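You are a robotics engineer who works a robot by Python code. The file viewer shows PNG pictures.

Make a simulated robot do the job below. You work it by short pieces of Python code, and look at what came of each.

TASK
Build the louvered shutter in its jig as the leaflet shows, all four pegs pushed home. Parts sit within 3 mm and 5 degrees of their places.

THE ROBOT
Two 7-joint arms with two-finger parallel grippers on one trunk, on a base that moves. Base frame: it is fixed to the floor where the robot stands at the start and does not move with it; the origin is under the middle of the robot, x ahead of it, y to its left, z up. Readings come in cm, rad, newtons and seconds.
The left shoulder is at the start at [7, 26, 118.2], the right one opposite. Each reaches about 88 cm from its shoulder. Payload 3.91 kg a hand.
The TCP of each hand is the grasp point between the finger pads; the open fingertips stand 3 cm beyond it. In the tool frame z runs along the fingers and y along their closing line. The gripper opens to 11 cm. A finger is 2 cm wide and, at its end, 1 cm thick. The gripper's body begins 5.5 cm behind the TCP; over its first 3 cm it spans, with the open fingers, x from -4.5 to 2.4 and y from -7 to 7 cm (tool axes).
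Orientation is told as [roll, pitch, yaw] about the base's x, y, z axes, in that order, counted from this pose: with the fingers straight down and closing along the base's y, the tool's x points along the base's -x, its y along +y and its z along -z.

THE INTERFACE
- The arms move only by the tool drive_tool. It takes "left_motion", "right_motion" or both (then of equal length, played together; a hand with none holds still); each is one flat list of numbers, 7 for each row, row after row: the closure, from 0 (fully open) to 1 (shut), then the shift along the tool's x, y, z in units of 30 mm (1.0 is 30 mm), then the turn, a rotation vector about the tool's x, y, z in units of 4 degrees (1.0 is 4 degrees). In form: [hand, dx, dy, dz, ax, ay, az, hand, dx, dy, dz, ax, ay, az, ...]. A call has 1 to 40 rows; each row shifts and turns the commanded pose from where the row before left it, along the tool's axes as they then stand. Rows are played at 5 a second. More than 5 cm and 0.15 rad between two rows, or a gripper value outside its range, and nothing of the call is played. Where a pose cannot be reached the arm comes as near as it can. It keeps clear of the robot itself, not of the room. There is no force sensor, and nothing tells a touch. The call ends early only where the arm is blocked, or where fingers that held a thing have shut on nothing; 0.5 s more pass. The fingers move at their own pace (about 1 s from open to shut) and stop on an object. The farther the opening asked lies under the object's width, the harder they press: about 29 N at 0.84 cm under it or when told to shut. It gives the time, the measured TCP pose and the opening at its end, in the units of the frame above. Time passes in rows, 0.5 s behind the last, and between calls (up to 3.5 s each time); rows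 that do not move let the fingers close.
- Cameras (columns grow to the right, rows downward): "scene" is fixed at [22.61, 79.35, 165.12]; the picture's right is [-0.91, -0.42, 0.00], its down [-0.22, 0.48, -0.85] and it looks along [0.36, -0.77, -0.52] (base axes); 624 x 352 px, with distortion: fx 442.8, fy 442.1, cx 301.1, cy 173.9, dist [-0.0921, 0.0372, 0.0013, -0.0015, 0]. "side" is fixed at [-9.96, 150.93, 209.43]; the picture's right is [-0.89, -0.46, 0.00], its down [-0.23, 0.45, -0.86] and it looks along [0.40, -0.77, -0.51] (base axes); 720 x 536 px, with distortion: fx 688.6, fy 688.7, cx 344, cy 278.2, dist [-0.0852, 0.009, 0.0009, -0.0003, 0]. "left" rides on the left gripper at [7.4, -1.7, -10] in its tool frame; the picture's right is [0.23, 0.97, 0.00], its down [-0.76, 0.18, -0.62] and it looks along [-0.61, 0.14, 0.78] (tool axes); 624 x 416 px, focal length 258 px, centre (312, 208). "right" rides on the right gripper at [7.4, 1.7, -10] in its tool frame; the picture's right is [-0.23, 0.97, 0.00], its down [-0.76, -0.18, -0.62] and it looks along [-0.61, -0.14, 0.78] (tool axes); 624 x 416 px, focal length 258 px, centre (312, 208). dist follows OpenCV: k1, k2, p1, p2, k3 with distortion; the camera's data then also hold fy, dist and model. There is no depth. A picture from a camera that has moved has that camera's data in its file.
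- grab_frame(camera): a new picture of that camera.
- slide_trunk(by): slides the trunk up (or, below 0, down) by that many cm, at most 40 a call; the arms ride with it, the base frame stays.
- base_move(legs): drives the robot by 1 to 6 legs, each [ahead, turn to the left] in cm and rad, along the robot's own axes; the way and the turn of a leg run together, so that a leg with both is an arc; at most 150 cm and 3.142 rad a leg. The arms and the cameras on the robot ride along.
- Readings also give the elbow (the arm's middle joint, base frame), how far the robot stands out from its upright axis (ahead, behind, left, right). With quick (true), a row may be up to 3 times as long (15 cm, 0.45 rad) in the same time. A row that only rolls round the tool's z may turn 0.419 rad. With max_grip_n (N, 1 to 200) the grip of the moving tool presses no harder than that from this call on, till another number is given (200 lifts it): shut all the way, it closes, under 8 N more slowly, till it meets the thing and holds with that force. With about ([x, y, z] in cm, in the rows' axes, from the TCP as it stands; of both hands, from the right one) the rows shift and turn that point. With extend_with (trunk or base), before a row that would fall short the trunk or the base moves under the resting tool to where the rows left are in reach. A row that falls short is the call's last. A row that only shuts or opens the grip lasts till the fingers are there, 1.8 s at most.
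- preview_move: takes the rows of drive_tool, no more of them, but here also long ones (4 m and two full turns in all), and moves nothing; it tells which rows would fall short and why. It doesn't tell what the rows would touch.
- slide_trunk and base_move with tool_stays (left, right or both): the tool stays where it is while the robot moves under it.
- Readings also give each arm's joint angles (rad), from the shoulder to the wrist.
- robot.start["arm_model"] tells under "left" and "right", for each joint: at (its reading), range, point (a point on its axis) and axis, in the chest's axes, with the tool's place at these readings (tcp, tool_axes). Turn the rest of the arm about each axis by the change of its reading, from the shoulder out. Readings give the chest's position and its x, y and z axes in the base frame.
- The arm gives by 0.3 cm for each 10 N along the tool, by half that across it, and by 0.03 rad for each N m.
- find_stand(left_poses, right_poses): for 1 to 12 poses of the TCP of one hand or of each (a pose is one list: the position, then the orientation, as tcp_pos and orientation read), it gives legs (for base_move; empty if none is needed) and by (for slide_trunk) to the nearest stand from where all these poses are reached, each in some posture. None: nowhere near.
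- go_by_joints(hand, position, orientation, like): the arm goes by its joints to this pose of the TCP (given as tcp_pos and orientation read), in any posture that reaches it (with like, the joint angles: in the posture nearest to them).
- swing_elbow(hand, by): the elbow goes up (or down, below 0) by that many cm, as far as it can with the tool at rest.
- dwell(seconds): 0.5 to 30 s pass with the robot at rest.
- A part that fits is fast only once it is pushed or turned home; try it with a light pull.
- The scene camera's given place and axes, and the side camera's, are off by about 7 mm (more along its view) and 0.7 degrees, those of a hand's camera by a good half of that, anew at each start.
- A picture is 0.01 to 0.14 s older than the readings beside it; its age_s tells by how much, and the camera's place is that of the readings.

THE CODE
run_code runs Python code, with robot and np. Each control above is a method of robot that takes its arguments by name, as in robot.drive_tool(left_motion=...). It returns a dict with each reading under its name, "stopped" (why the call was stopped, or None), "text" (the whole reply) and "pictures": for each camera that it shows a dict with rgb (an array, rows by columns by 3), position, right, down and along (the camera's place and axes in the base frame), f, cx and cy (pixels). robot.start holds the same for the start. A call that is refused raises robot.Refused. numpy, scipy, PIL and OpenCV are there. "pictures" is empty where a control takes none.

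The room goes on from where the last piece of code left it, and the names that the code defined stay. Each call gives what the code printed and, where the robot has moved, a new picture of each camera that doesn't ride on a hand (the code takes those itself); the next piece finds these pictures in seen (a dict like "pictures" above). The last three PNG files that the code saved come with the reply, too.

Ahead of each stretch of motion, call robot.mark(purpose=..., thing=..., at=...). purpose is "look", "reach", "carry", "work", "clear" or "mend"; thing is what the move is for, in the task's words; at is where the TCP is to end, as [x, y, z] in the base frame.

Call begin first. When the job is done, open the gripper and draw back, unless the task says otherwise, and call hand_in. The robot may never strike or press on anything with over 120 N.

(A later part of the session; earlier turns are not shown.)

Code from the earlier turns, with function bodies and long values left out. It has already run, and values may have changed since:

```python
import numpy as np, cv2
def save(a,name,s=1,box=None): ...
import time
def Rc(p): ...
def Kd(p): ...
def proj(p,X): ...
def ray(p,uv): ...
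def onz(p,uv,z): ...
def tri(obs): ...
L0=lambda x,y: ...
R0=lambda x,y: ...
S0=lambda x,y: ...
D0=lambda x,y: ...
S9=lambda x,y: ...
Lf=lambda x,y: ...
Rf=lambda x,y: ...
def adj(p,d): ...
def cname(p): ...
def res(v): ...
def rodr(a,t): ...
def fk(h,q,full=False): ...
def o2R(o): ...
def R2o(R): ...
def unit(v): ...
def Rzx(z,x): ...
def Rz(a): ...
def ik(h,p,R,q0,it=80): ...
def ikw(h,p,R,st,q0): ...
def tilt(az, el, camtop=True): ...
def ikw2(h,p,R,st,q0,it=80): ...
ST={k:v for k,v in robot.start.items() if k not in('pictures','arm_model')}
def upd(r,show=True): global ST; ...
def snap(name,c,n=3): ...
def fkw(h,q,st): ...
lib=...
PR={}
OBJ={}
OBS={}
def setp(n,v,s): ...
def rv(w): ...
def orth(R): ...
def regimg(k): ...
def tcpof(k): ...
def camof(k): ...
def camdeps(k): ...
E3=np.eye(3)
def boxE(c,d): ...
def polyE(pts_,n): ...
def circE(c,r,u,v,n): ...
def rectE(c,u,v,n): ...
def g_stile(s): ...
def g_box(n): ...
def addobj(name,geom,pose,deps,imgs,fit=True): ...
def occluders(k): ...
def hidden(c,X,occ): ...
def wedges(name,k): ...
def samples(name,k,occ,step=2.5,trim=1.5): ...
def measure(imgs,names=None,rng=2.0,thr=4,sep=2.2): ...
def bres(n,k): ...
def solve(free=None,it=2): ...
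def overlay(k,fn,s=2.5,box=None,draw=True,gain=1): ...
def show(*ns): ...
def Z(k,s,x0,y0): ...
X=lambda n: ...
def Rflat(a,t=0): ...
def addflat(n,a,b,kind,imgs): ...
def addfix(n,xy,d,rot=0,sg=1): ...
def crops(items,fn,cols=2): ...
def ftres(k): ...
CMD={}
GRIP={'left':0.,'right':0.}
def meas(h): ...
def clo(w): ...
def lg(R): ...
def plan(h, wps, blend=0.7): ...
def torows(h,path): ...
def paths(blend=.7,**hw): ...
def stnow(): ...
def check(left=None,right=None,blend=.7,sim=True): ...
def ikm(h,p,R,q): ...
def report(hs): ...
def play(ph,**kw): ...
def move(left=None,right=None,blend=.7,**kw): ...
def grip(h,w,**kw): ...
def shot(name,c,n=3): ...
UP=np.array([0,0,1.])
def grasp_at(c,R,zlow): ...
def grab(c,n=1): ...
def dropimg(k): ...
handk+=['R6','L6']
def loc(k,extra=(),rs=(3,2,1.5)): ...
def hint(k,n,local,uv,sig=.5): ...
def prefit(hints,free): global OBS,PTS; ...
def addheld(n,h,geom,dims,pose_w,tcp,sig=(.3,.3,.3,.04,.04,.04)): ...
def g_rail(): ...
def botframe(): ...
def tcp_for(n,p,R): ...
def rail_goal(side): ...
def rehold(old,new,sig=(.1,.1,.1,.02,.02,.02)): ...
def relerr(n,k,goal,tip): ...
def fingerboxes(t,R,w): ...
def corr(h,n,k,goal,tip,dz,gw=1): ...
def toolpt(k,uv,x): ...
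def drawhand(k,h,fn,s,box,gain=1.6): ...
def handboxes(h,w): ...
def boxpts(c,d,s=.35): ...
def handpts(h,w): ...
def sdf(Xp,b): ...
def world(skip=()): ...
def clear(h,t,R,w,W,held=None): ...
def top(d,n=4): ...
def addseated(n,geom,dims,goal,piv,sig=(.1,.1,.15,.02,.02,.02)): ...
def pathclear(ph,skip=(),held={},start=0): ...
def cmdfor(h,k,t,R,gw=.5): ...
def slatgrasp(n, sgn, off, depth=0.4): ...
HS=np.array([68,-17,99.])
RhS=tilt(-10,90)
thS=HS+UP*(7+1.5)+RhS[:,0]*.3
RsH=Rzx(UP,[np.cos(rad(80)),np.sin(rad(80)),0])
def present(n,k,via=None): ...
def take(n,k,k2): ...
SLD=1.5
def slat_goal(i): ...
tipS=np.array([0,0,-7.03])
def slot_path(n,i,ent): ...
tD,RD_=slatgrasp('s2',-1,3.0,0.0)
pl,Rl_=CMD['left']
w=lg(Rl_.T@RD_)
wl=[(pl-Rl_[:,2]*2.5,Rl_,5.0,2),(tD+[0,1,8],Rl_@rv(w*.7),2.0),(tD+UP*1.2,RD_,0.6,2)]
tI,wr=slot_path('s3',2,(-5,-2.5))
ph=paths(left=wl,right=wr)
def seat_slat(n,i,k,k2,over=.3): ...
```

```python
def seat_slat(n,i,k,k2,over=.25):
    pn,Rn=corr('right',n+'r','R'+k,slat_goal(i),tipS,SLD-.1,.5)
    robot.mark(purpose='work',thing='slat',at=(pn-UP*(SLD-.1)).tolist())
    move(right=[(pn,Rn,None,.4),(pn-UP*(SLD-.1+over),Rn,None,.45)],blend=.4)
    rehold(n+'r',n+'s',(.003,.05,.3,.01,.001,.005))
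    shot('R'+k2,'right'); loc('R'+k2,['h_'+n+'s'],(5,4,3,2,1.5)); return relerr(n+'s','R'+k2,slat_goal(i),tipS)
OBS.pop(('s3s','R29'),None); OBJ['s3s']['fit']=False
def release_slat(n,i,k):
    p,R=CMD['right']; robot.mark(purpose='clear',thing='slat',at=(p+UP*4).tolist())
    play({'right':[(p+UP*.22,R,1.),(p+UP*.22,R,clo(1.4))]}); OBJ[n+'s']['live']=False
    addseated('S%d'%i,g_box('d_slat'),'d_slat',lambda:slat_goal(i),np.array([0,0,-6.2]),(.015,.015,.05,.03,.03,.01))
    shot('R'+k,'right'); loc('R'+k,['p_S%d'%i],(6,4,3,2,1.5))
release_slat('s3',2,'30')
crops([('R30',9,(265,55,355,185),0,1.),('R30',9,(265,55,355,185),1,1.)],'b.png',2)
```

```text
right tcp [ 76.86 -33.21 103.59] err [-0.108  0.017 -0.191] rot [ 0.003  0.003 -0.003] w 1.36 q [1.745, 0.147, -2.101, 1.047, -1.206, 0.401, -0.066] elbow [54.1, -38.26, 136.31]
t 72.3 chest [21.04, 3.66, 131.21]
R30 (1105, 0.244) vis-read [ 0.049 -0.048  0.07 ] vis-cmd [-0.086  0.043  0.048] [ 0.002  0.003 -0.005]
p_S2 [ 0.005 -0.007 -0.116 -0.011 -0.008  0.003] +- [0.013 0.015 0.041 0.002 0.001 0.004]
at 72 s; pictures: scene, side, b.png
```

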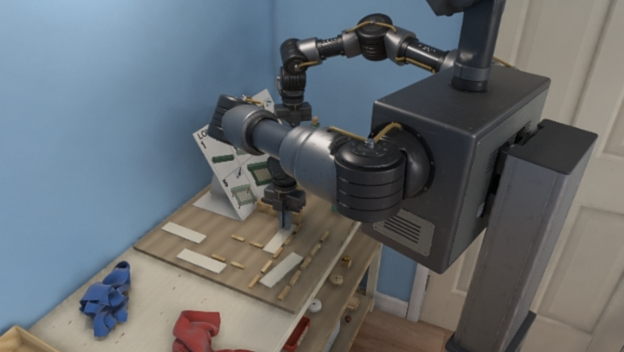

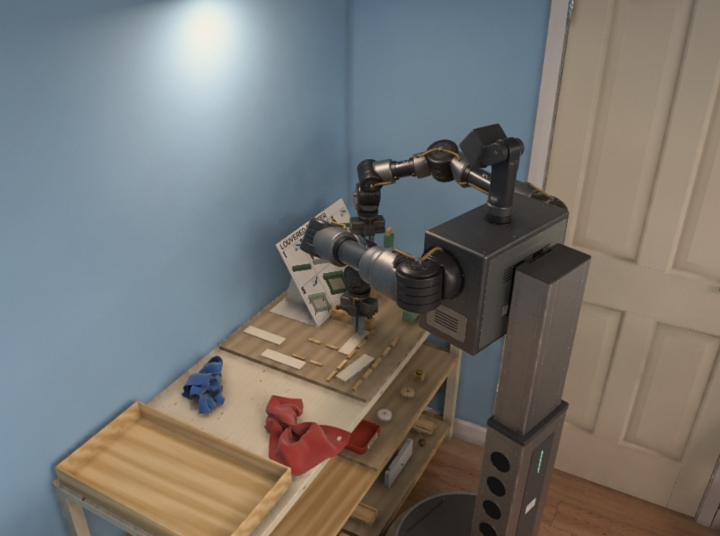

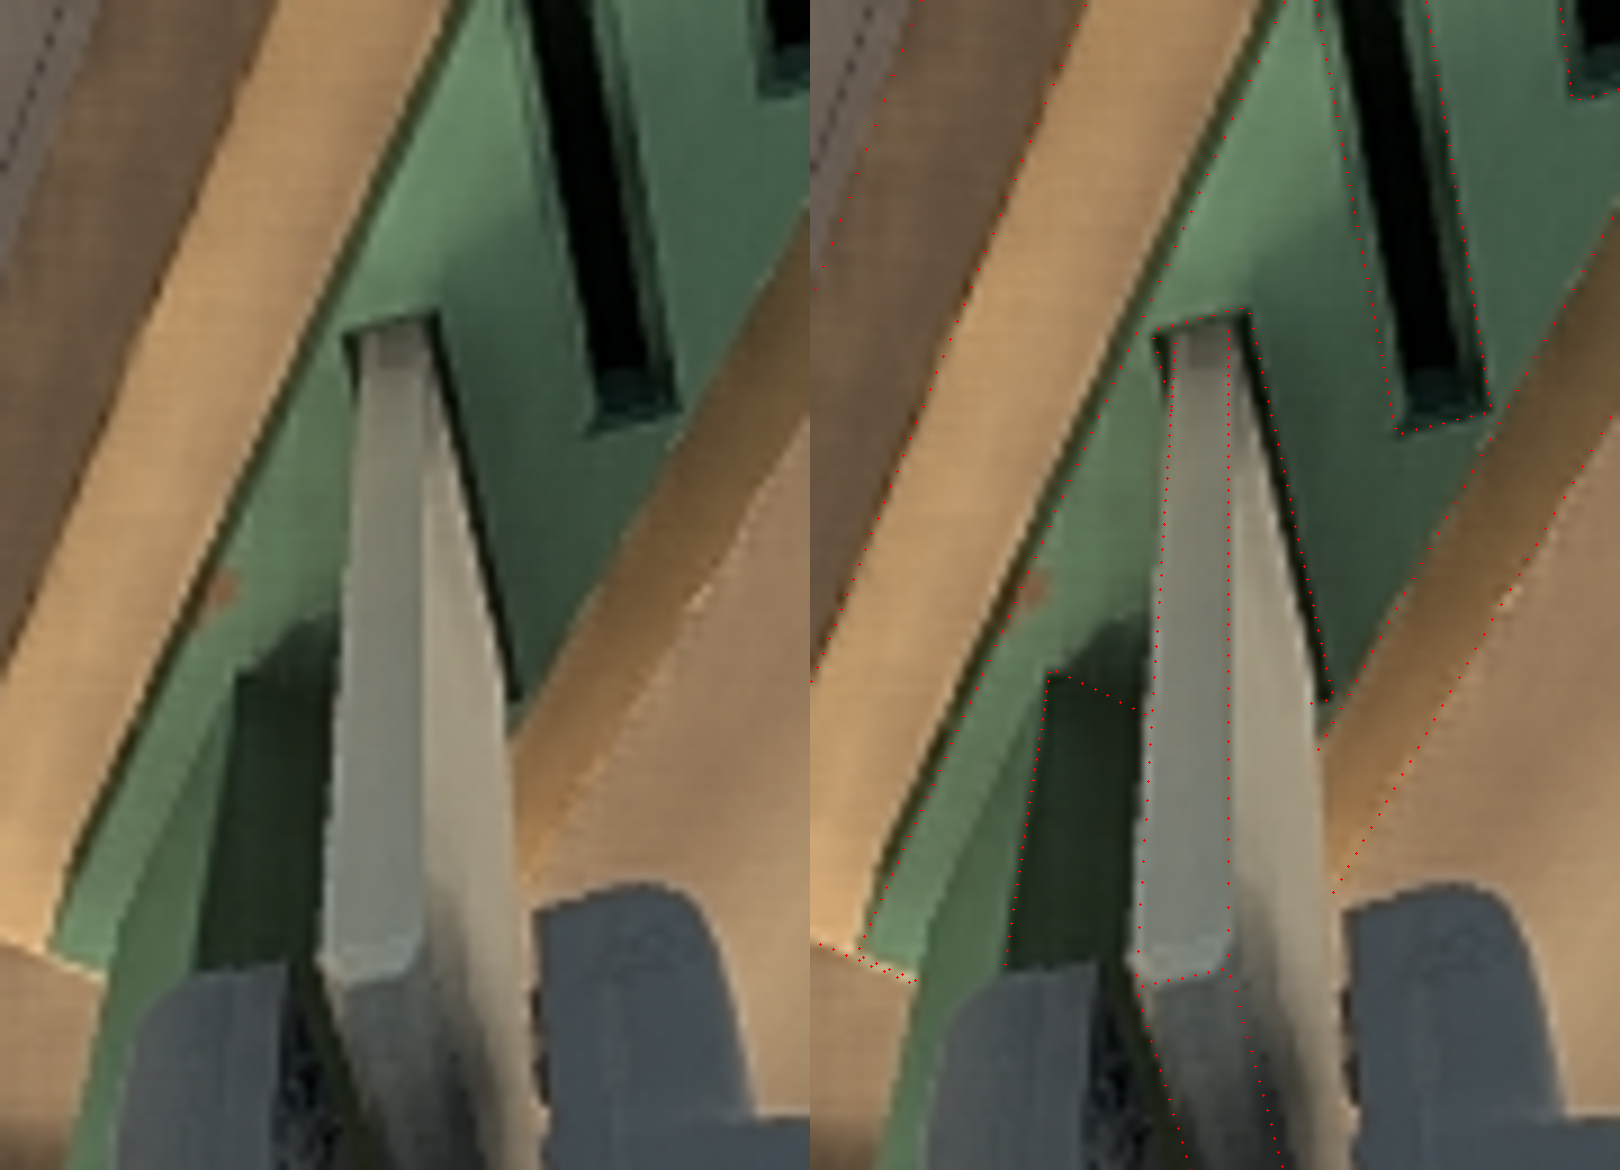

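```python
def g_slat():
    T,W,L,ch=PR['d_slat']; b=(np.zeros(3),(T,W,L-2*ch)); ee=boxE(*b); e=[ee]
    for s in(-1,1):
        ee=rectE([0,0,s*L/2],[T-2*ch,0,0],[0,W-2*ch,0],[0,0,s]); ee[:,3]=np.array([[0,-1,s],[1,0,s],[0,1,s],[-1,0,s]])*.707; e.append(ee)
    return np.concatenate(e),[b,(np.zeros(3),(T-2*ch,W-2*ch,L))]
setp('d_slat',[.6,3.78,14.1,.12],[.03,.1,.1,.02])
_gb=g_box
def g_box(n): return g_slat if n=='d_slat' else _gb(n)
for o in OBJ.values():
    if o['deps'] and o['deps'][0]=='d_slat': o['geom']=g_slat
exec(lib[lib.index('def samples'):lib.index('from scipy.spatial import cKDTree')].replace('>0.12)','>0.03)'))
PR['d_ridge'][1]=4.3
t=time.time()
for rg in(2,1.5): measure(handk,rng=rg); print(solve(),time.time()-t)
show('d_slat','zb','m_left','m_right','p_S2','p_s2','d_ridge','p_rg0','p_rg1','p_rg2','p_rg5','h_s3r')
tD,RD_=slatgrasp('s2',-1,3.0,0.0); tD[2]=PR['zb'][0]+PR['d_slat'][0]+3-.2
tc,Rc_=cmdfor('left','L28',tD,RD_); tc[2]=tD[2]-.13
piv=np.array([68.55,-1.6,0]); ps,Rs=OBJ['s2']['pose'](None)
def rot_about(p,R,a): return piv+Rz(a)@(p-piv),Rz(a)@R
W=world(['s2','board'])
for a in(0,.1,.2,.3):
    p,R=rot_about(ps,Rs,a); Xp=boxpts(np.zeros(3),PR['d_slat'][:3],.15)@R.T+p; print(a,top({n:min(sdf(Xp,b) for b in v) for n,v in W.items()}))
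p,R=rot_about(tD,RD_,.3); print(top(clear('left',p-UP*.3,R,4.9,W)))
```

```text
(41441, 0.182) 12.129158020019531
(41474, 0.155) 24.377017498016357
d_slat [ 0.578  3.781 14.163  0.132] +- [0.002 0.003 0.008 0.002]
zb [83.438] +- [0.015]
m_left [ 0.303  0.164  0.06  -0.003 -0.001  0.001  0.136  0.396 -0.238] +- [0.011 0.01  0.014 0.    0.    0.    0.119 0.083 0.104]
m_right [ 0.11  -0.093  0.116  0.004  0.     0.002  0.12   0.151  0.163] +- [0.011 0.01  0.016 0.    0.    0.    0.087 0.071 0.098]
p_S2 [-0.002 -0.     0.031  0.004  0.     0.003] +- [0.011 0.014 0.03  0.002 0.001 0.003]
p_s2 [68.495 -7.625  1.548] +- [0.01  0.011 0.001]
d_ridge [0.957 4.502 0.874] +- [0.002 0.004 0.003]
p_rg0 [ 65.61  -13.484] +- [0.01  0.011]
p_rg1 [65.783 -7.322] +- [0.01  0.011]
p_rg2 [65.978 -1.109] +- [0.011 0.013]
p_rg5 [73.05  -1.749] +- [0.011 0.012]
h_s3r [-0.018 -0.037  0.033  0.002  0.006 -0.008] +- [0.011 0.009 0.015 0.001 0.001 0.003]
0 [('rg5', 0.27), ('rg2', 0.29), ('rg1', 0.33), ('rg0', 0.36)]
0.1 [('rg2', 0.2), ('rg5', 0.21), ('rg1', 0.67), ('hold', 1.09)]
0.2 [('rg2', 0.12), ('rg5', 0.14), ('rg1', 0.99), ('hold', 1.12)]
0.3 [('rg5', 0.04), ('rg2', 0.07), ('hold', 1.28), ('rg1', 1.28)]
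[('rg1', 1.47), ('rg0', 1.57), ('hold', 3.54), ('peg1', 4.33)]
at 72 s; pictures: none, as the robot has not moved
```

```python
pa,Ra=rot_about(tc,Rc_,.12); pb_,Rb_=rot_about(tc,Rc_,.24)
robot.mark(purpose='work',thing='slat',at=pb_.tolist())
g=GRIP['left']
path=[(tc+UP*z,Rc_,g) for z in(.8,.35,.1,0)]+[(*rot_about(tc,Rc_,a),g) for a in(.015,.06,.12,.18,.225,.24)]+[(pb_+UP*.5,Rb_,g),(pb_+UP*1.1,Rb_,g),(pb_+UP*1.3,Rb_,clo(4.9))]
play({'left':path}); OBJ['s2']['live']=False
p,R=rot_about(ps,Rs,.24); addflat('s2b',p-R[:,2],p+R[:,2],'slat',[])
shot('L31','left'); loc('L31',['p_s2b'],(8,6,4,3,2,1.5)); overlay('L31','a.png',2.5,(0,0,624,300))
```

```text
left tcp [ 70.55 -10.51  88.03] err [ 0.035 -0.014  0.044] rot [-0.001  0.004 -0.002] w 4.95 q [1.478, -0.04, -2.087, 1.328, -1.051, 0.028, -1.199] elbow [69.91, 9.98, 126.22]
t 75.4 chest [21.09, 3.64, 131.21]
L31 (775, 0.247) vis-read [ 0.067 -0.036  0.076] vis-cmd [0.083 0.024 0.12 ] [-0.002  0.001  0.   ]
p_s2b [69.894 -7.35   1.713] +- [0.007 0.006 0.001]
at 75 s; pictures: scene, side, a.png
```

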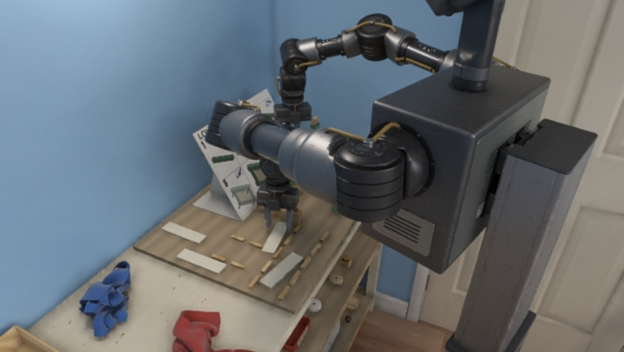

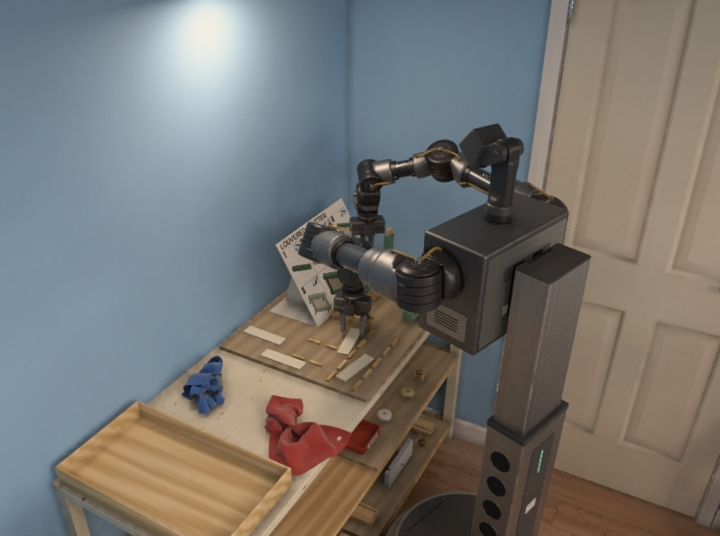

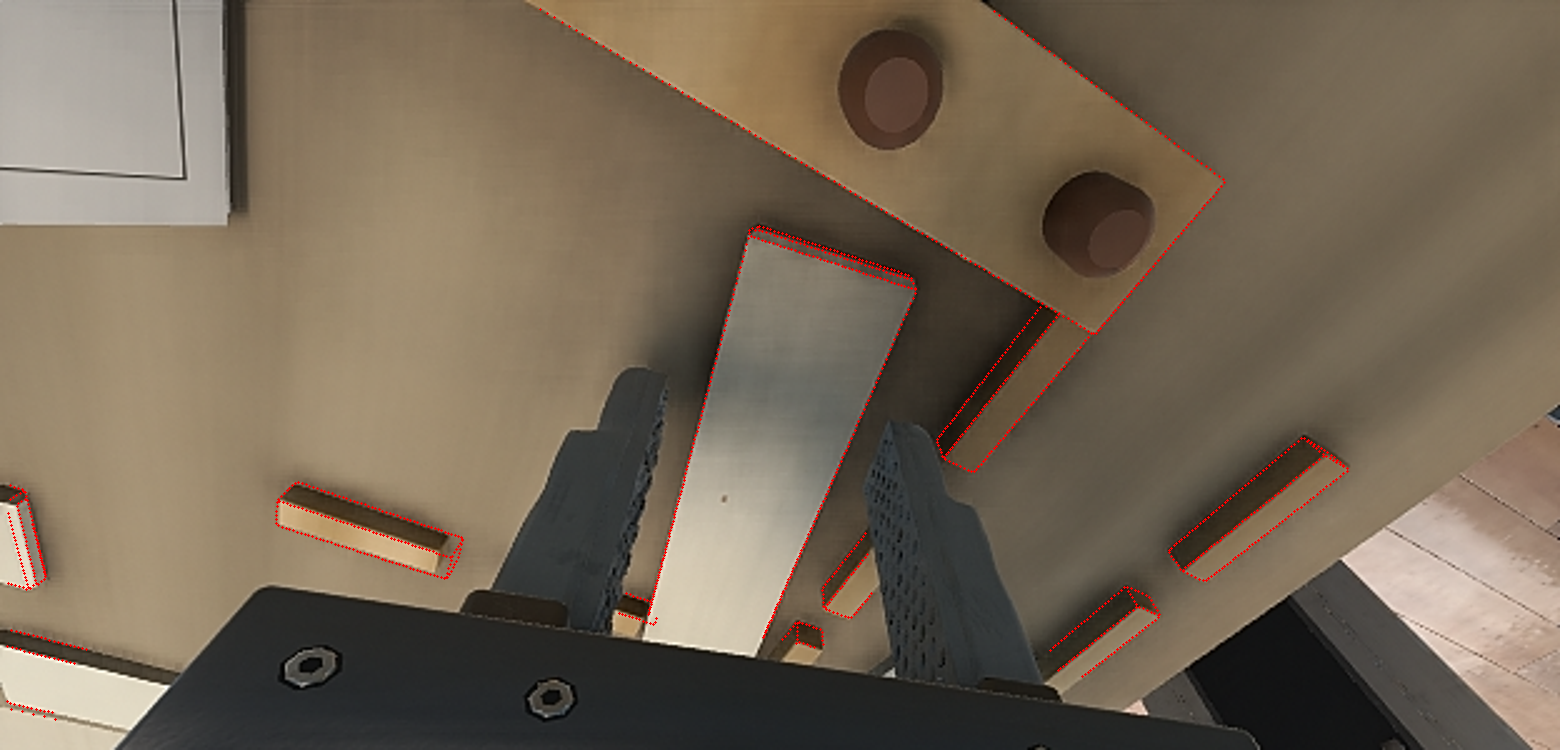

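```python
def slatgrasp(n,sgn,off,gap=.09):
    p,R=OBJ[n]['pose'](None); Rg=Rzx(-R[:,0],sgn*R[:,2]); t=p+sgn*R[:,2]*off; t[2]=PR['zb'][0]+gap+3; return t,Rg
def pick_slat(n,sgn,off,k,k2,k3,w=4.9):
    tS,RS=slatgrasp(n,sgn,off); tc,Rc_=cmdfor('left','L'+k,tS,RS)
    h=CMD['left'][0][2]-tc[2]
    wl=[(tc+UP*min(1.3,h-.25),Rc_,w,1.2),(tc,Rc_,w,.7)]; ph=paths(left=wl,blend=.5)
    o=pathclear({'left':[(p+tS-tc,R,g) for p,R,g in ph['left']]},['board']); assert o['left']>.15
    robot.mark(purpose='reach',thing='slat',at=tS.tolist()); play(ph)
    shot('L'+k2,'left'); loc('L'+k2,[],(4,3,2,1.5))
    t,R=tcpof('L'+k2); p,Rs=OBJ[n]['pose'](None); e=R.T@(p-t); print('slat in tool',e); overlay('L'+k2,'b.png',2,(0,0,624,300))
    assert abs(e[1])<.35 and e[2]<2.95 and np.median(abs(bres(n,'L'+k2)))<.7
    grip('left',0); OBJ[n]['live']=False
    addheld(n+'h','left',g_slat,'d_slat',(p-R[:,1]*e[1],Rs),(t,R),(.1,.1,.05,.02,.02,.02))
    shot('L'+k3,'left'); loc('L'+k3,['h_'+n+'h'],(5,4,3,2,1.5)); overlay('L'+k3,'b.png',2,(0,0,624,300))
    assert 3.5<ST['left_gripper_width']<3.9
pick_slat('s2b',-1,2.5,'31','32','33')
```

```text
left clear [('rg1', (0.49, 2)), ('s2b', (0.56, 4)), ('rg0', (0.81, 4)), ('hold', (3.74, 0)), ('peg1', (4.57, 0))]
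hands apart [11.8 12.1 12.2 12.3 12.3]
left tcp [ 70.24 -10.    86.48] err [ 0.075 -0.151  0.073] rot [-0.002  0.002  0.005] w 4.95 q [1.456, -0.037, -2.114, 1.328, -1.019, 0.012, -1.265] elbow [69.99, 10.1, 125.62]
t 76.6 chest [21.06, 3.64, 131.21]
L32 (687, 0.244) vis-read [ 0.003 -0.033  0.081] vis-cmd [ 0.05  -0.048  0.12 ] [-0.003  0.     0.005]
slat in tool [-2.572 -0.057  2.795]
left tcp [70.14 -9.91 86.44] err [-0.025 -0.061  0.033] rot [-0.001  0.     0.001] w 3.65 q [1.457, -0.037, -2.114, 1.333, -1.019, 0.01, -1.267] elbow [70.08, 10.27, 125.51]
t 77.7 chest [21.07, 3.65, 131.21]
L33 (624, 0.245) vis-read [ 0.008 -0.036  0.131] vis-cmd [-0.011  0.016  0.108] [-0.002 -0.     0.001]
h_s2bh [ 0.067 -0.     0.001 -0.001 -0.    -0.003] +- [0.01  0.007 0.033 0.013 0.006 0.001]
at 78 s; pictures: scene, side, b.png
```

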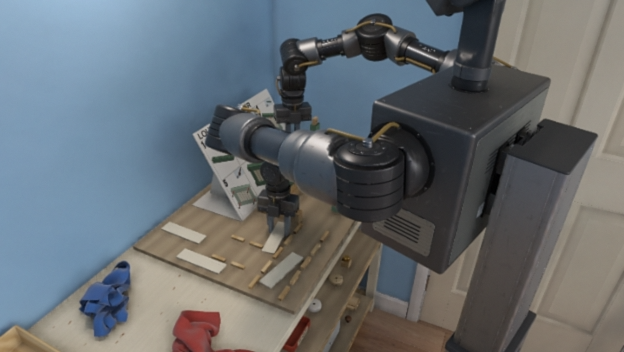

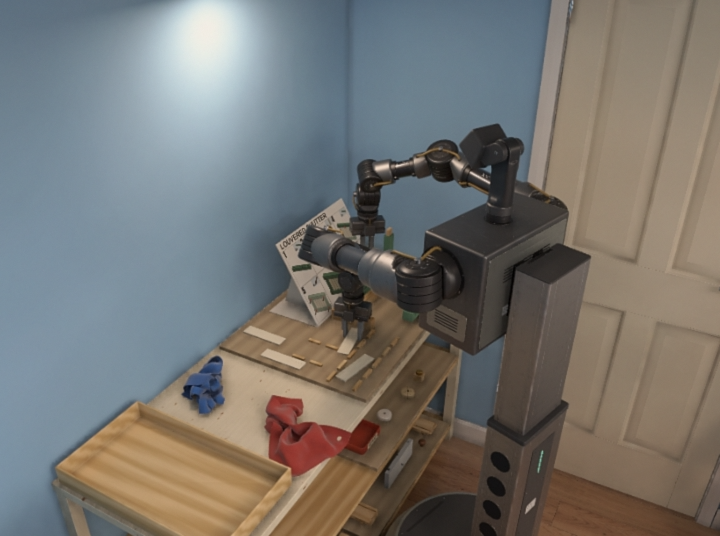

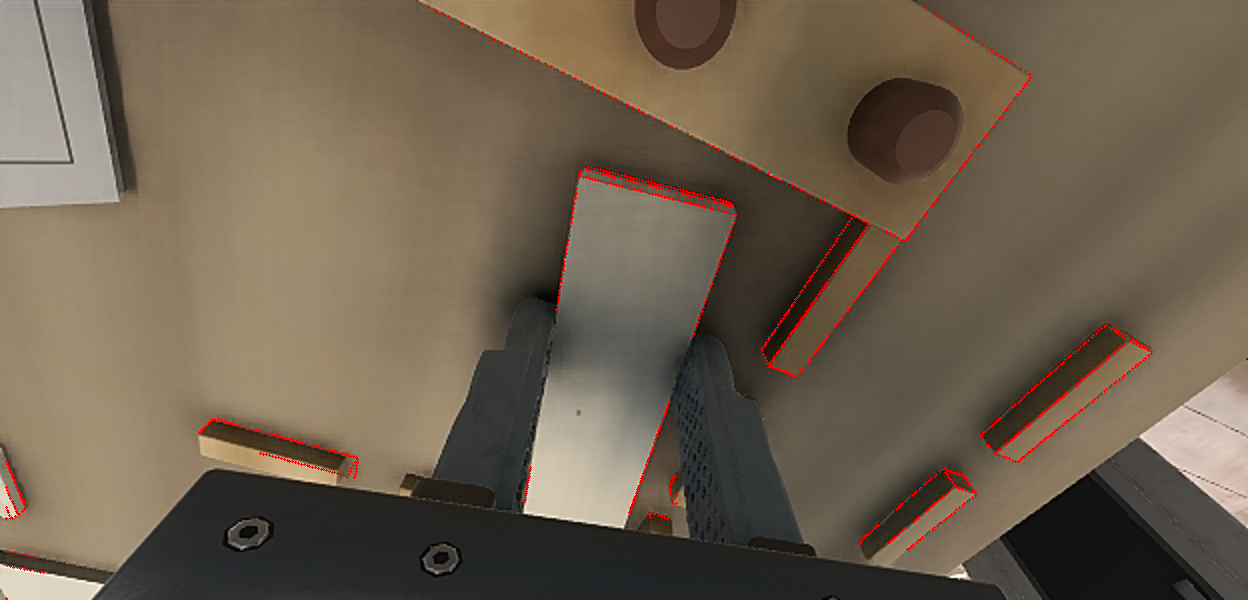

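```python
def present(n,k,via=None,dry=False):
    if n+'p' not in OBJ:
        a,b=OBJ[n+'h']['local'](); OBJ[n+'h']['live']=False
        if b[0,2]<0: b=b@np.diag([1,-1,-1.])
        addheld(n+'p','left',g_slat,'d_slat',(a,b),(np.zeros(3),E3),(.1,.1,.1,.02,.03,.02))
    tH,RH=tcp_for(n+'p',HS,RsH); tH=tH-[.08,.2,.05]; p0_,R0_=CMD['left']; w=lg(R0_.T@RH)
    wl=[(p0_+UP*4.5,R0_,None,2)]+(via(p0_,R0_,w,tH) if via else [])+[(tH+[.5,4,-.5],R0_@rv(w*.85),None),(tH,RH,None,2.5)]
    pr_,Rr_=CMD['right']
    wr=[(pr_+UP*3.5,Rr_,None,1.5),(pr_+[-3,1.5,6.5],Rr_@rv(lg(Rr_.T@RhS)*.25),2.0),(thS+UP*3.2,RhS,3.0)]
    a=plan('left',wl); b=plan('right',wr); m=max(len(a),len(b))
    ph={'left':a+[a[-1]]*(m-len(a)),'right':[(pr_,Rr_,GRIP['right'])]*(m-len(b))+b}
    o=pathclear(ph,held={'left':n+'p'},start=2)
    tx=robot.preview_move(**{h+'_motion':[float(x) for r in torows(h,v) for x in r] for h,v in ph.items()})['text']; print(m,tx)
    assert o['left']>.9 and o['right']>.05 and o['hands']>1 and tx.startswith('every')
    if dry: return
    robot.mark(purpose='carry',thing='slat',at=tH.tolist()); play(ph)
    shot('L'+k,'left');shot('R'+k,'right'); loc(['L'+k,'R'+k],['h_'+n+'p'],(5,4,3,2,1.5))
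    crops([('L'+k,2,(0,0,624,300),1,1),('R'+k,2,(0,0,624,300),1,1)],'a.png',1)
present('s2b','34')
```

```text
left clear [('hold', (1.3, 2)), ('rg5', (1.61, 2)), ('rg2', (1.7, 2)), ('peg1', (1.95, 3)), ('rg1', (2.0, 2))]
right clear [('S2', (0.39, 7)), ('rL', (0.65, 7))]
hands apart [12.3 12.2 11.8 10.9 11.1 12.1 13.  13.9 15.1 16.6 17.7 16.6 14.4 11.4  7.8  4.   1.9  2.1  2. ]
19 every row is in reach
left tcp [ 68.51 -14.29 101.54] err [0.1   0.151 0.091] rot [-0.001 -0.001  0.001] w 3.65 q [1.028, 0.543, -1.758, 1.656, 0.267, 0.328, -2.096] elbow [68.57, 32.86, 113.01]
right tcp [ 68.37 -16.89 110.68] err [ 0.075  0.162 -0.02 ] rot [ 0.001 -0.003  0.002] w 2.86 q [1.934, 0.075, -1.934, 1.639, -1.211, 0.339, -0.168] elbow [53.27, -34.97, 143.5]
t 81.9 chest [21.11, 3.7, 131.22]
L34 (1481, 0.162) vis-read [-0.068  0.036  0.17 ] vis-cmd [0.07  0.206 0.15 ] [-0.001 -0.001 -0.001]
R34 (1481, 0.162) vis-read [-0.04  -0.021  0.04 ] vis-cmd [-0.015  0.166  0.011] [-0.001 -0.003  0.002]
h_s2bp [ 0.009  0.003  0.007  0.013  0.001 -0.002] +- [0.007 0.006 0.011 0.004 0.001 0.001]
at 82 s; pictures: scene, side, a.png
```

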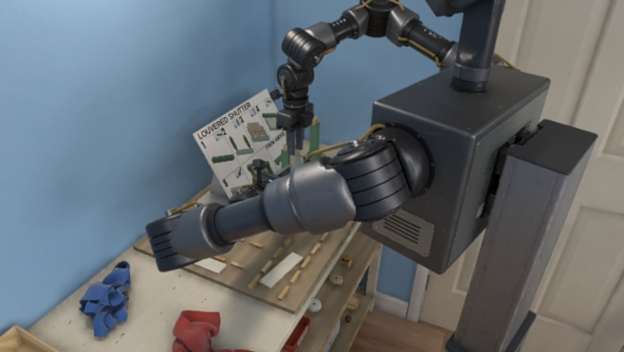

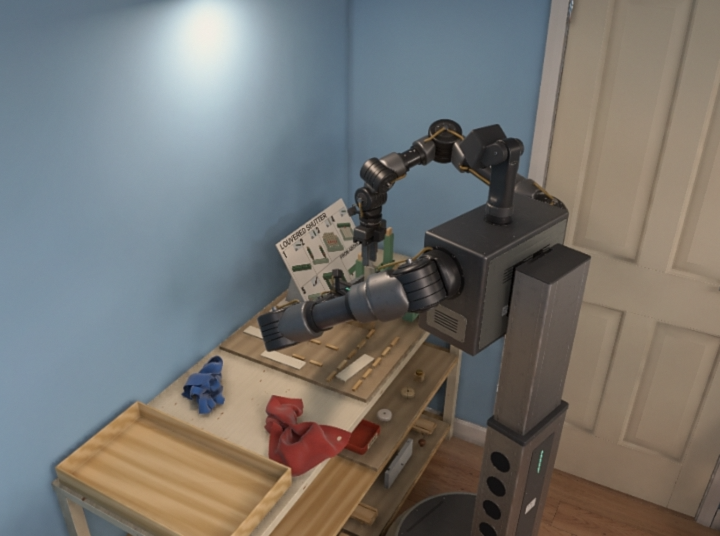

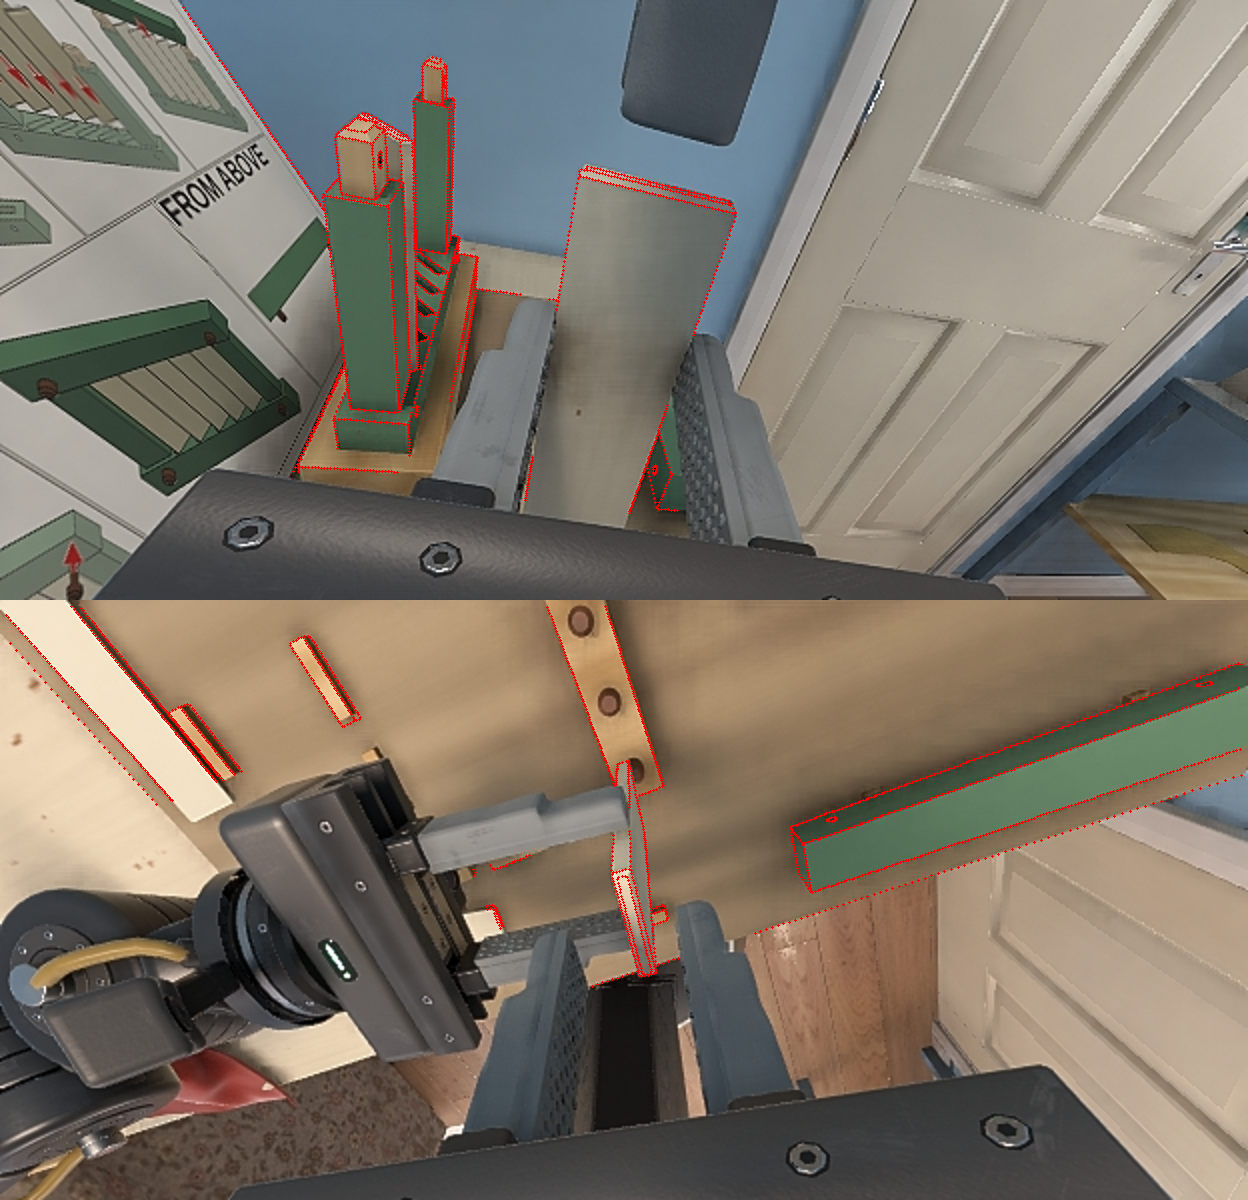

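```python
plocS=np.array([-.4,0,3-1.55+7.03])
def to_slot(n,i,ent,k0,k,nxt=None,wl=None):
    shot('L'+k0,'left');shot('R'+k0,'right'); loc(['L'+k0,'R'+k0],['h_'+n+'r'],(5,4,3,2,1.5))
    tI,wr=slot_path(n,i,ent); pl,Rl_=CMD['left']
    if nxt:
        tD,RD_=slatgrasp(*nxt); w=lg(Rl_.T@RD_)
        wl=[(pl-Rl_[:,2]*2.5,Rl_,5.0,2),(pl*.25+tD*.75+UP*7,Rl_@rv(w*.7),4.9),(tD+UP*2.5,RD_,4.9,2.5)]
    ph=paths(left=wl,right=wr); o=pathclear(ph,held={'right':n+'r'})
    tx=robot.preview_move(**{h+'_motion':[float(x) for r in torows(h,v) for x in r] for h,v in ph.items()})['text']; print(tx)
    assert o['right']>.3 and o.get('left',9)>1 and o['hands']>.4 and tx.startswith('every')
    robot.mark(purpose='carry',thing='slat',at=tI.tolist()); play(ph)
    shot('L'+k,'left');shot('R'+k,'right'); loc(['L'+k,'R'+k],['h_'+n+'r'],(5,4,3,2,1.5)); e=relerr(n+'r','R'+k,slat_goal(i),tipS)
    crops([('L'+k,2,(0,0,624,300),1,1),('R'+k,2,(0,0,624,300),1,1)],'a.png',1)
    crops([('R'+k,6,(265,55,355,185),0,1.),('R'+k,6,(265,55,355,185),1,1.)],'b.png',2); return e
take('s2b','34','35')
to_slot('s2b',1,(-5,-1.5),'36','37',('s1',-1,0.0))
```

```text
right tcp [ 68.42 -17.17 107.54] err [ 0.02   0.051 -0.039] rot [ 0.001 -0.002 -0.001] w 2.04 q [1.876, 0.073, -1.962, 1.63, -1.185, 0.284, -0.183] elbow [54.05, -34.84, 141.68]
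t 83.2 chest [21.13, 3.68, 131.22]
L35 (1437, 0.155) vis-read [-0.068  0.038  0.172] vis-cmd [0.082 0.192 0.149] [ 0.    -0.001 -0.   ]
R35 (1437, 0.155) vis-read [ 0.001 -0.034 -0.03 ] vis-cmd [ 0.011  0.039 -0.011] [ 0.001 -0.001 -0.001]
grip point in tool [-0.427 -0.104  2.161] [-0.001 -0.    -0.003]
right tcp [ 68.44 -17.14 107.58] err [0.04  0.081 0.001] rot [ 0.003 -0.002 -0.003] w 0.49 q [1.876, 0.073, -1.96, 1.628, -1.187, 0.284, -0.182] elbow [54.05, -34.84, 141.68]
t 84.0 chest [21.11, 3.69, 131.22]
left tcp [ 68.56 -14.5  101.56] err [ 0.15  -0.059  0.111] rot [ 0.001 -0.002  0.003] w 5.01 q [1.028, 0.541, -1.758, 1.653, 0.267, 0.328, -2.096] elbow [68.94, 32.45, 112.96]
t 84.8 chest [21.12, 3.69, 131.22]
L36 (1438, 0.136) vis-read [-0.008  0.117  0.029] vis-cmd [0.148 0.127 0.077] [ 0.001 -0.002 -0.001]
R36 (1438, 0.136) vis-read [ 0.018 -0.038 -0.029] vis-cmd [0.028 0.051 0.005] [ 0.    -0.    -0.001]
h_s2br [ 0.009 -0.021  0.09  -0.001 -0.002  0.004] +- [0.008 0.006 0.01  0.001 0.001 0.004]
left clear [('rg3', (1.72, 16)), ('rg12', (1.81, 16)), ('rg2', (2.07, 16)), ('s1', (2.09, 16)), ('board', (2.59, 16))]
right clear [('bot', (0.37, 14)), ('S2', (0.77, 14)), ('jig', (2.63, 14)), ('peg1', (3.88, 0)), ('rL', (3.93, 13))]
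hands apart [ 0.6  1.7  4.9  8.6 12.3 15.8 19.6 23.6 26.6 27.3 27.3 27.4 27.9 28.4 28.8 29.3 29.4]
every row is in reach
left tcp [62.37  4.09 89.11] err [0.13  0.109 0.082] rot [-0.003 -0.     0.003] w 5.01 q [1.541, 0.241, -2.208, 2.016, -0.983, -0.29, -1.321] elbow [73.36, 20.46, 128.76]
right tcp [ 76.91 -36.68 105.84] err [-0.024 -0.061 -0.004] rot [0.    0.002 0.004] w 0.49 q [1.773, 0.178, -2.135, 1.004, -1.222, 0.447, -0.159] elbow [53.4, -39.08, 137.45]
t 88.6 chest [21.04, 3.73, 131.68]
L37 (2399, 0.245) vis-read [-0.032 -0.11   0.054] vis-cmd [0.089 0.036 0.107] [0.006 0.002 0.001]
R37 (2399, 0.245) vis-read [-0.08   0.009  0.012] vis-cmd [-0.052 -0.004  0.019] [0.001 0.004 0.004]
h_s2br [ 0.012 -0.02   0.093 -0.    -0.001  0.001] +- [0.005 0.004 0.006 0.001 0.001 0.003]
tip err [-0.071 -0.052  1.937] rot [0.    0.003 0.007]
at 89 s; pictures: scene, side, a.png, b.png
```

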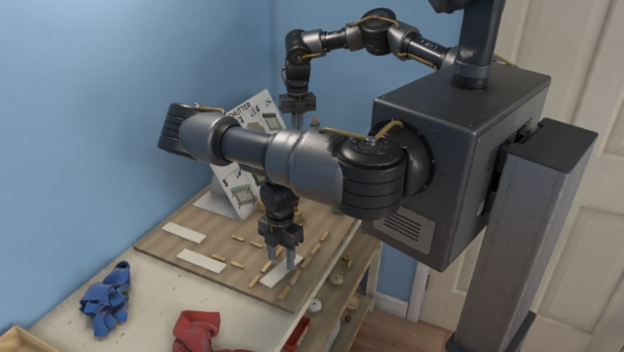

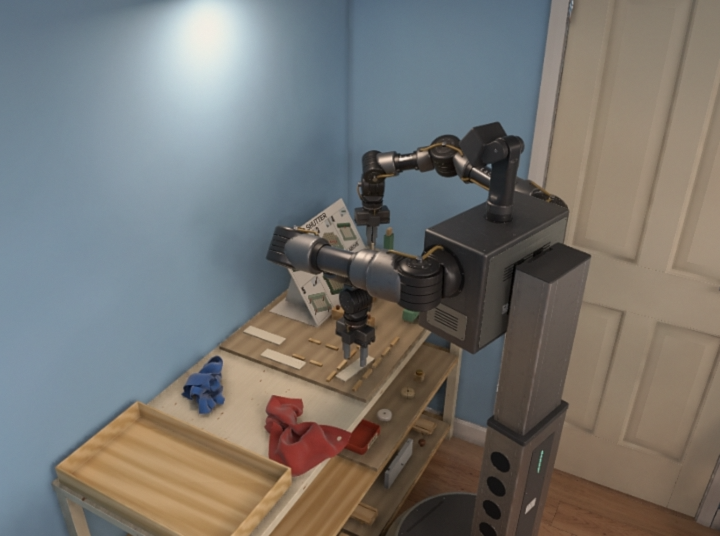

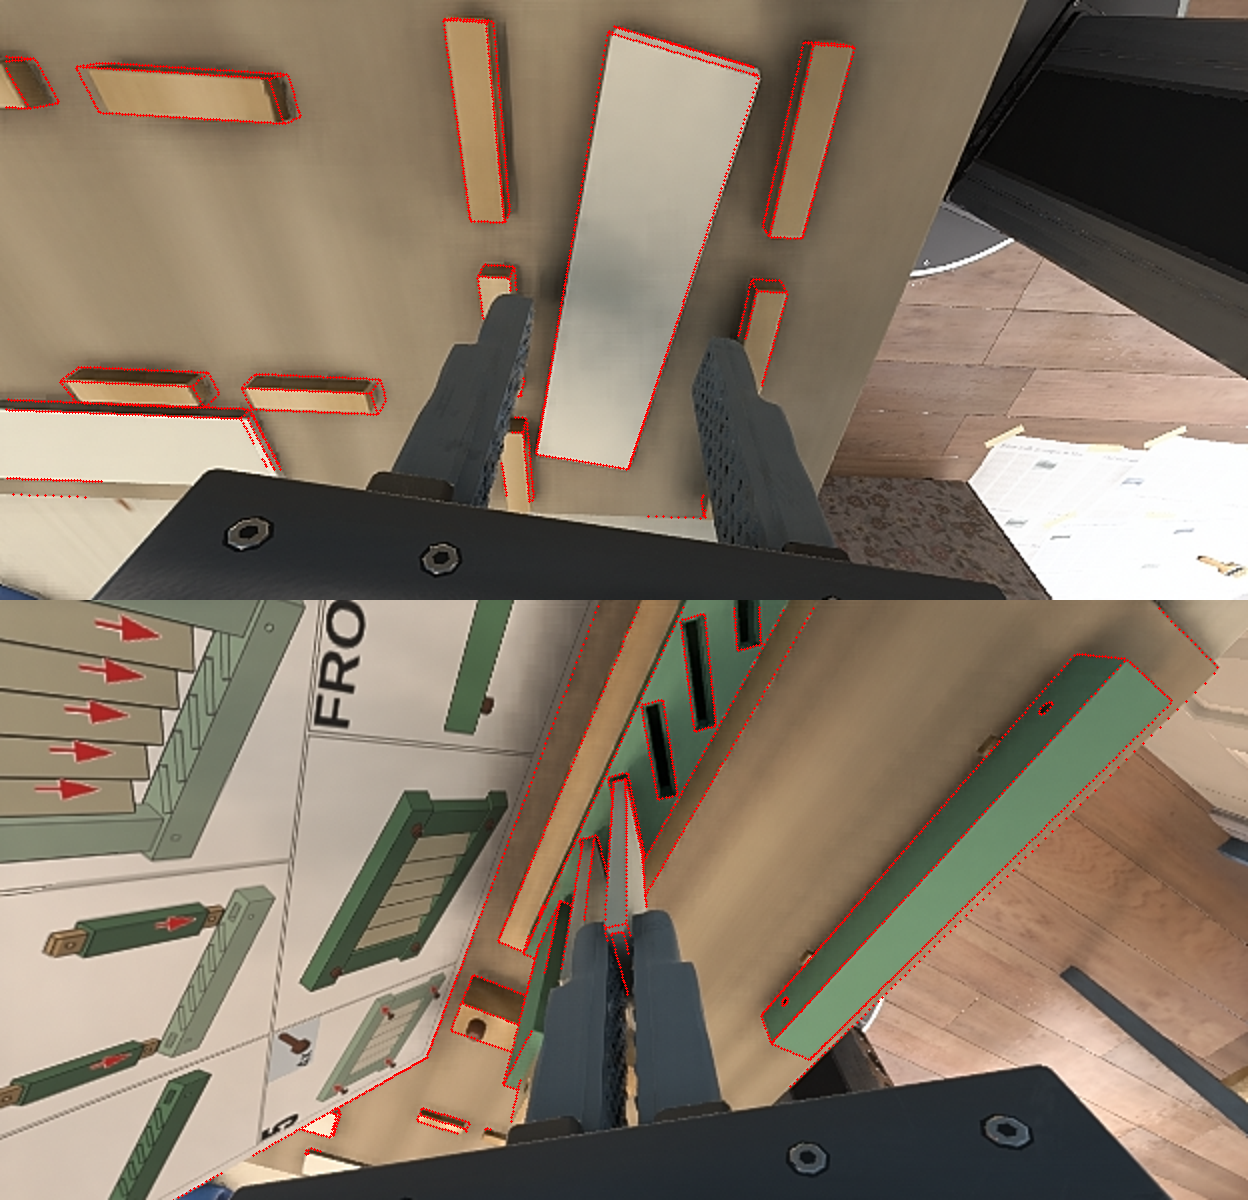

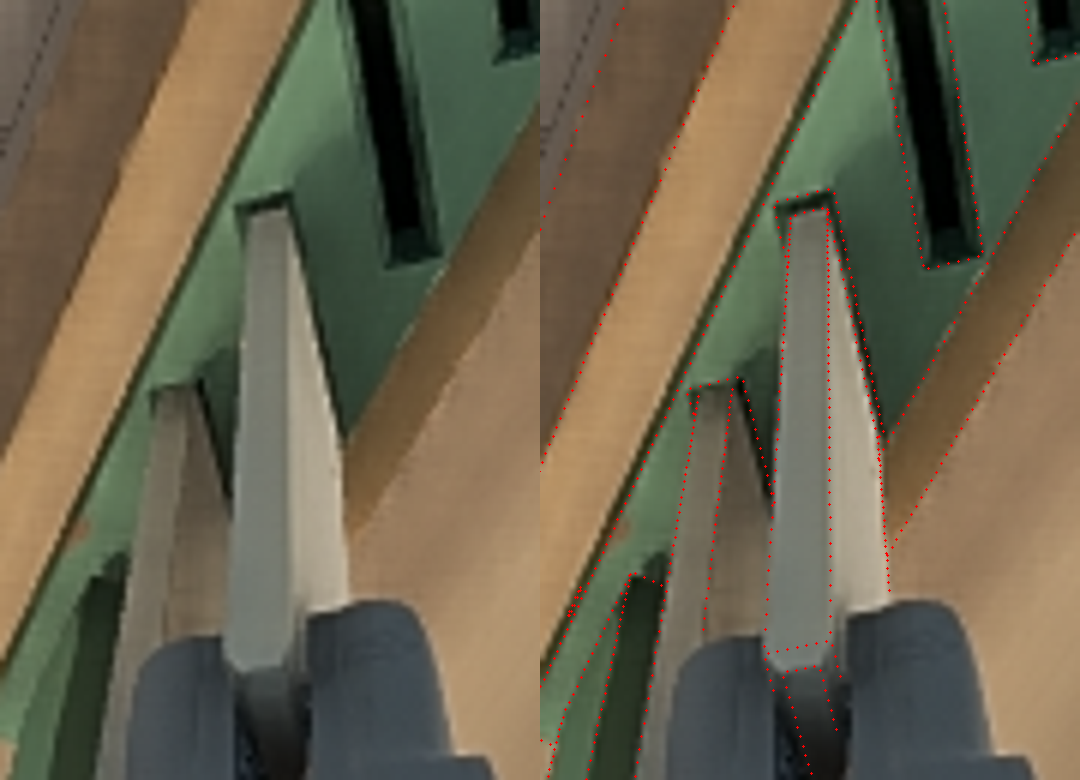

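```python
e,w=seat_slat('s2b',1,'37','38')
assert abs(e[2])<.15
release_slat('s2b',1,'39')
overlay('R39','c.png',2,(0,0,624,300))
pick_slat('s1',-1,0.0,'37','40','41',4.7)
present('s1','42')
```

```text
right tcp [ 76.87 -36.53 103.86] err [-0.114  0.038  0.202] rot [-0.     0.004 -0.003] w 0.49 q [1.737, 0.173, -2.136, 0.988, -1.199, 0.426, -0.148] elbow [53.51, -39.17, 136.46]
t 90.1 chest [21.02, 3.71, 131.69]
R38 (1047, 0.131) vis-read [ 0.058 -0.001  0.015] vis-cmd [-0.042  0.034  0.204] [ 0.     0.005 -0.002]
h_s2bs [ 0.     0.004  0.017  0.001 -0.    -0.001] +- [0.003 0.006 0.029 0.001 0.001 0.003]
tip err [-0.008  0.033 -0.082] rot [ 0.     0.002 -0.001]
right tcp [ 76.94 -36.57 103.85] err [-0.044 -0.002 -0.028] rot [-0.     0.004 -0.003] w 1.38 q [1.738, 0.173, -2.135, 0.99, -1.201, 0.426, -0.147] elbow [53.51, -39.17, 136.46]
t 91.0 chest [21.04, 3.71, 131.68]
R39 (1066, 0.143) vis-read [-0.023 -0.019  0.042] vis-cmd [-0.026  0.064  0.069] [-0.001  0.005 -0.002]
p_S1 [0.004 0.001 0.023 0.002 0.001 0.004] +- [0.011 0.014 0.032 0.002 0.001 0.003]
left clear [('rg3', (-0.06, 3)), ('s1', (0.45, 3)), ('rg12', (0.67, 3)), ('rg2', (1.18, 5)), ('rg11', (2.41, 5))]
hands apart [28.8 29.  29.2 29.4 29.5 29.6]
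Traceback (most recent call last):
  File "code59", line 6, in <module>
    pick_slat('s1',-1,0.0,'37','40','41',4.7)
    ~~~~~~~~~^^^^^^^^^^^^^^^^^^^^^^^^^^^^^^^^
  File "code56", line 8, in pick_slat
    o=pathclear({'left':[(p+tS-tc,R,g) for p,R,g in ph['left']]},['board']); assert o['left']>.15
                                                                                    ^^^^^^^^^^^^^
AssertionError
at 91 s; pictures: scene, side, c.png
```

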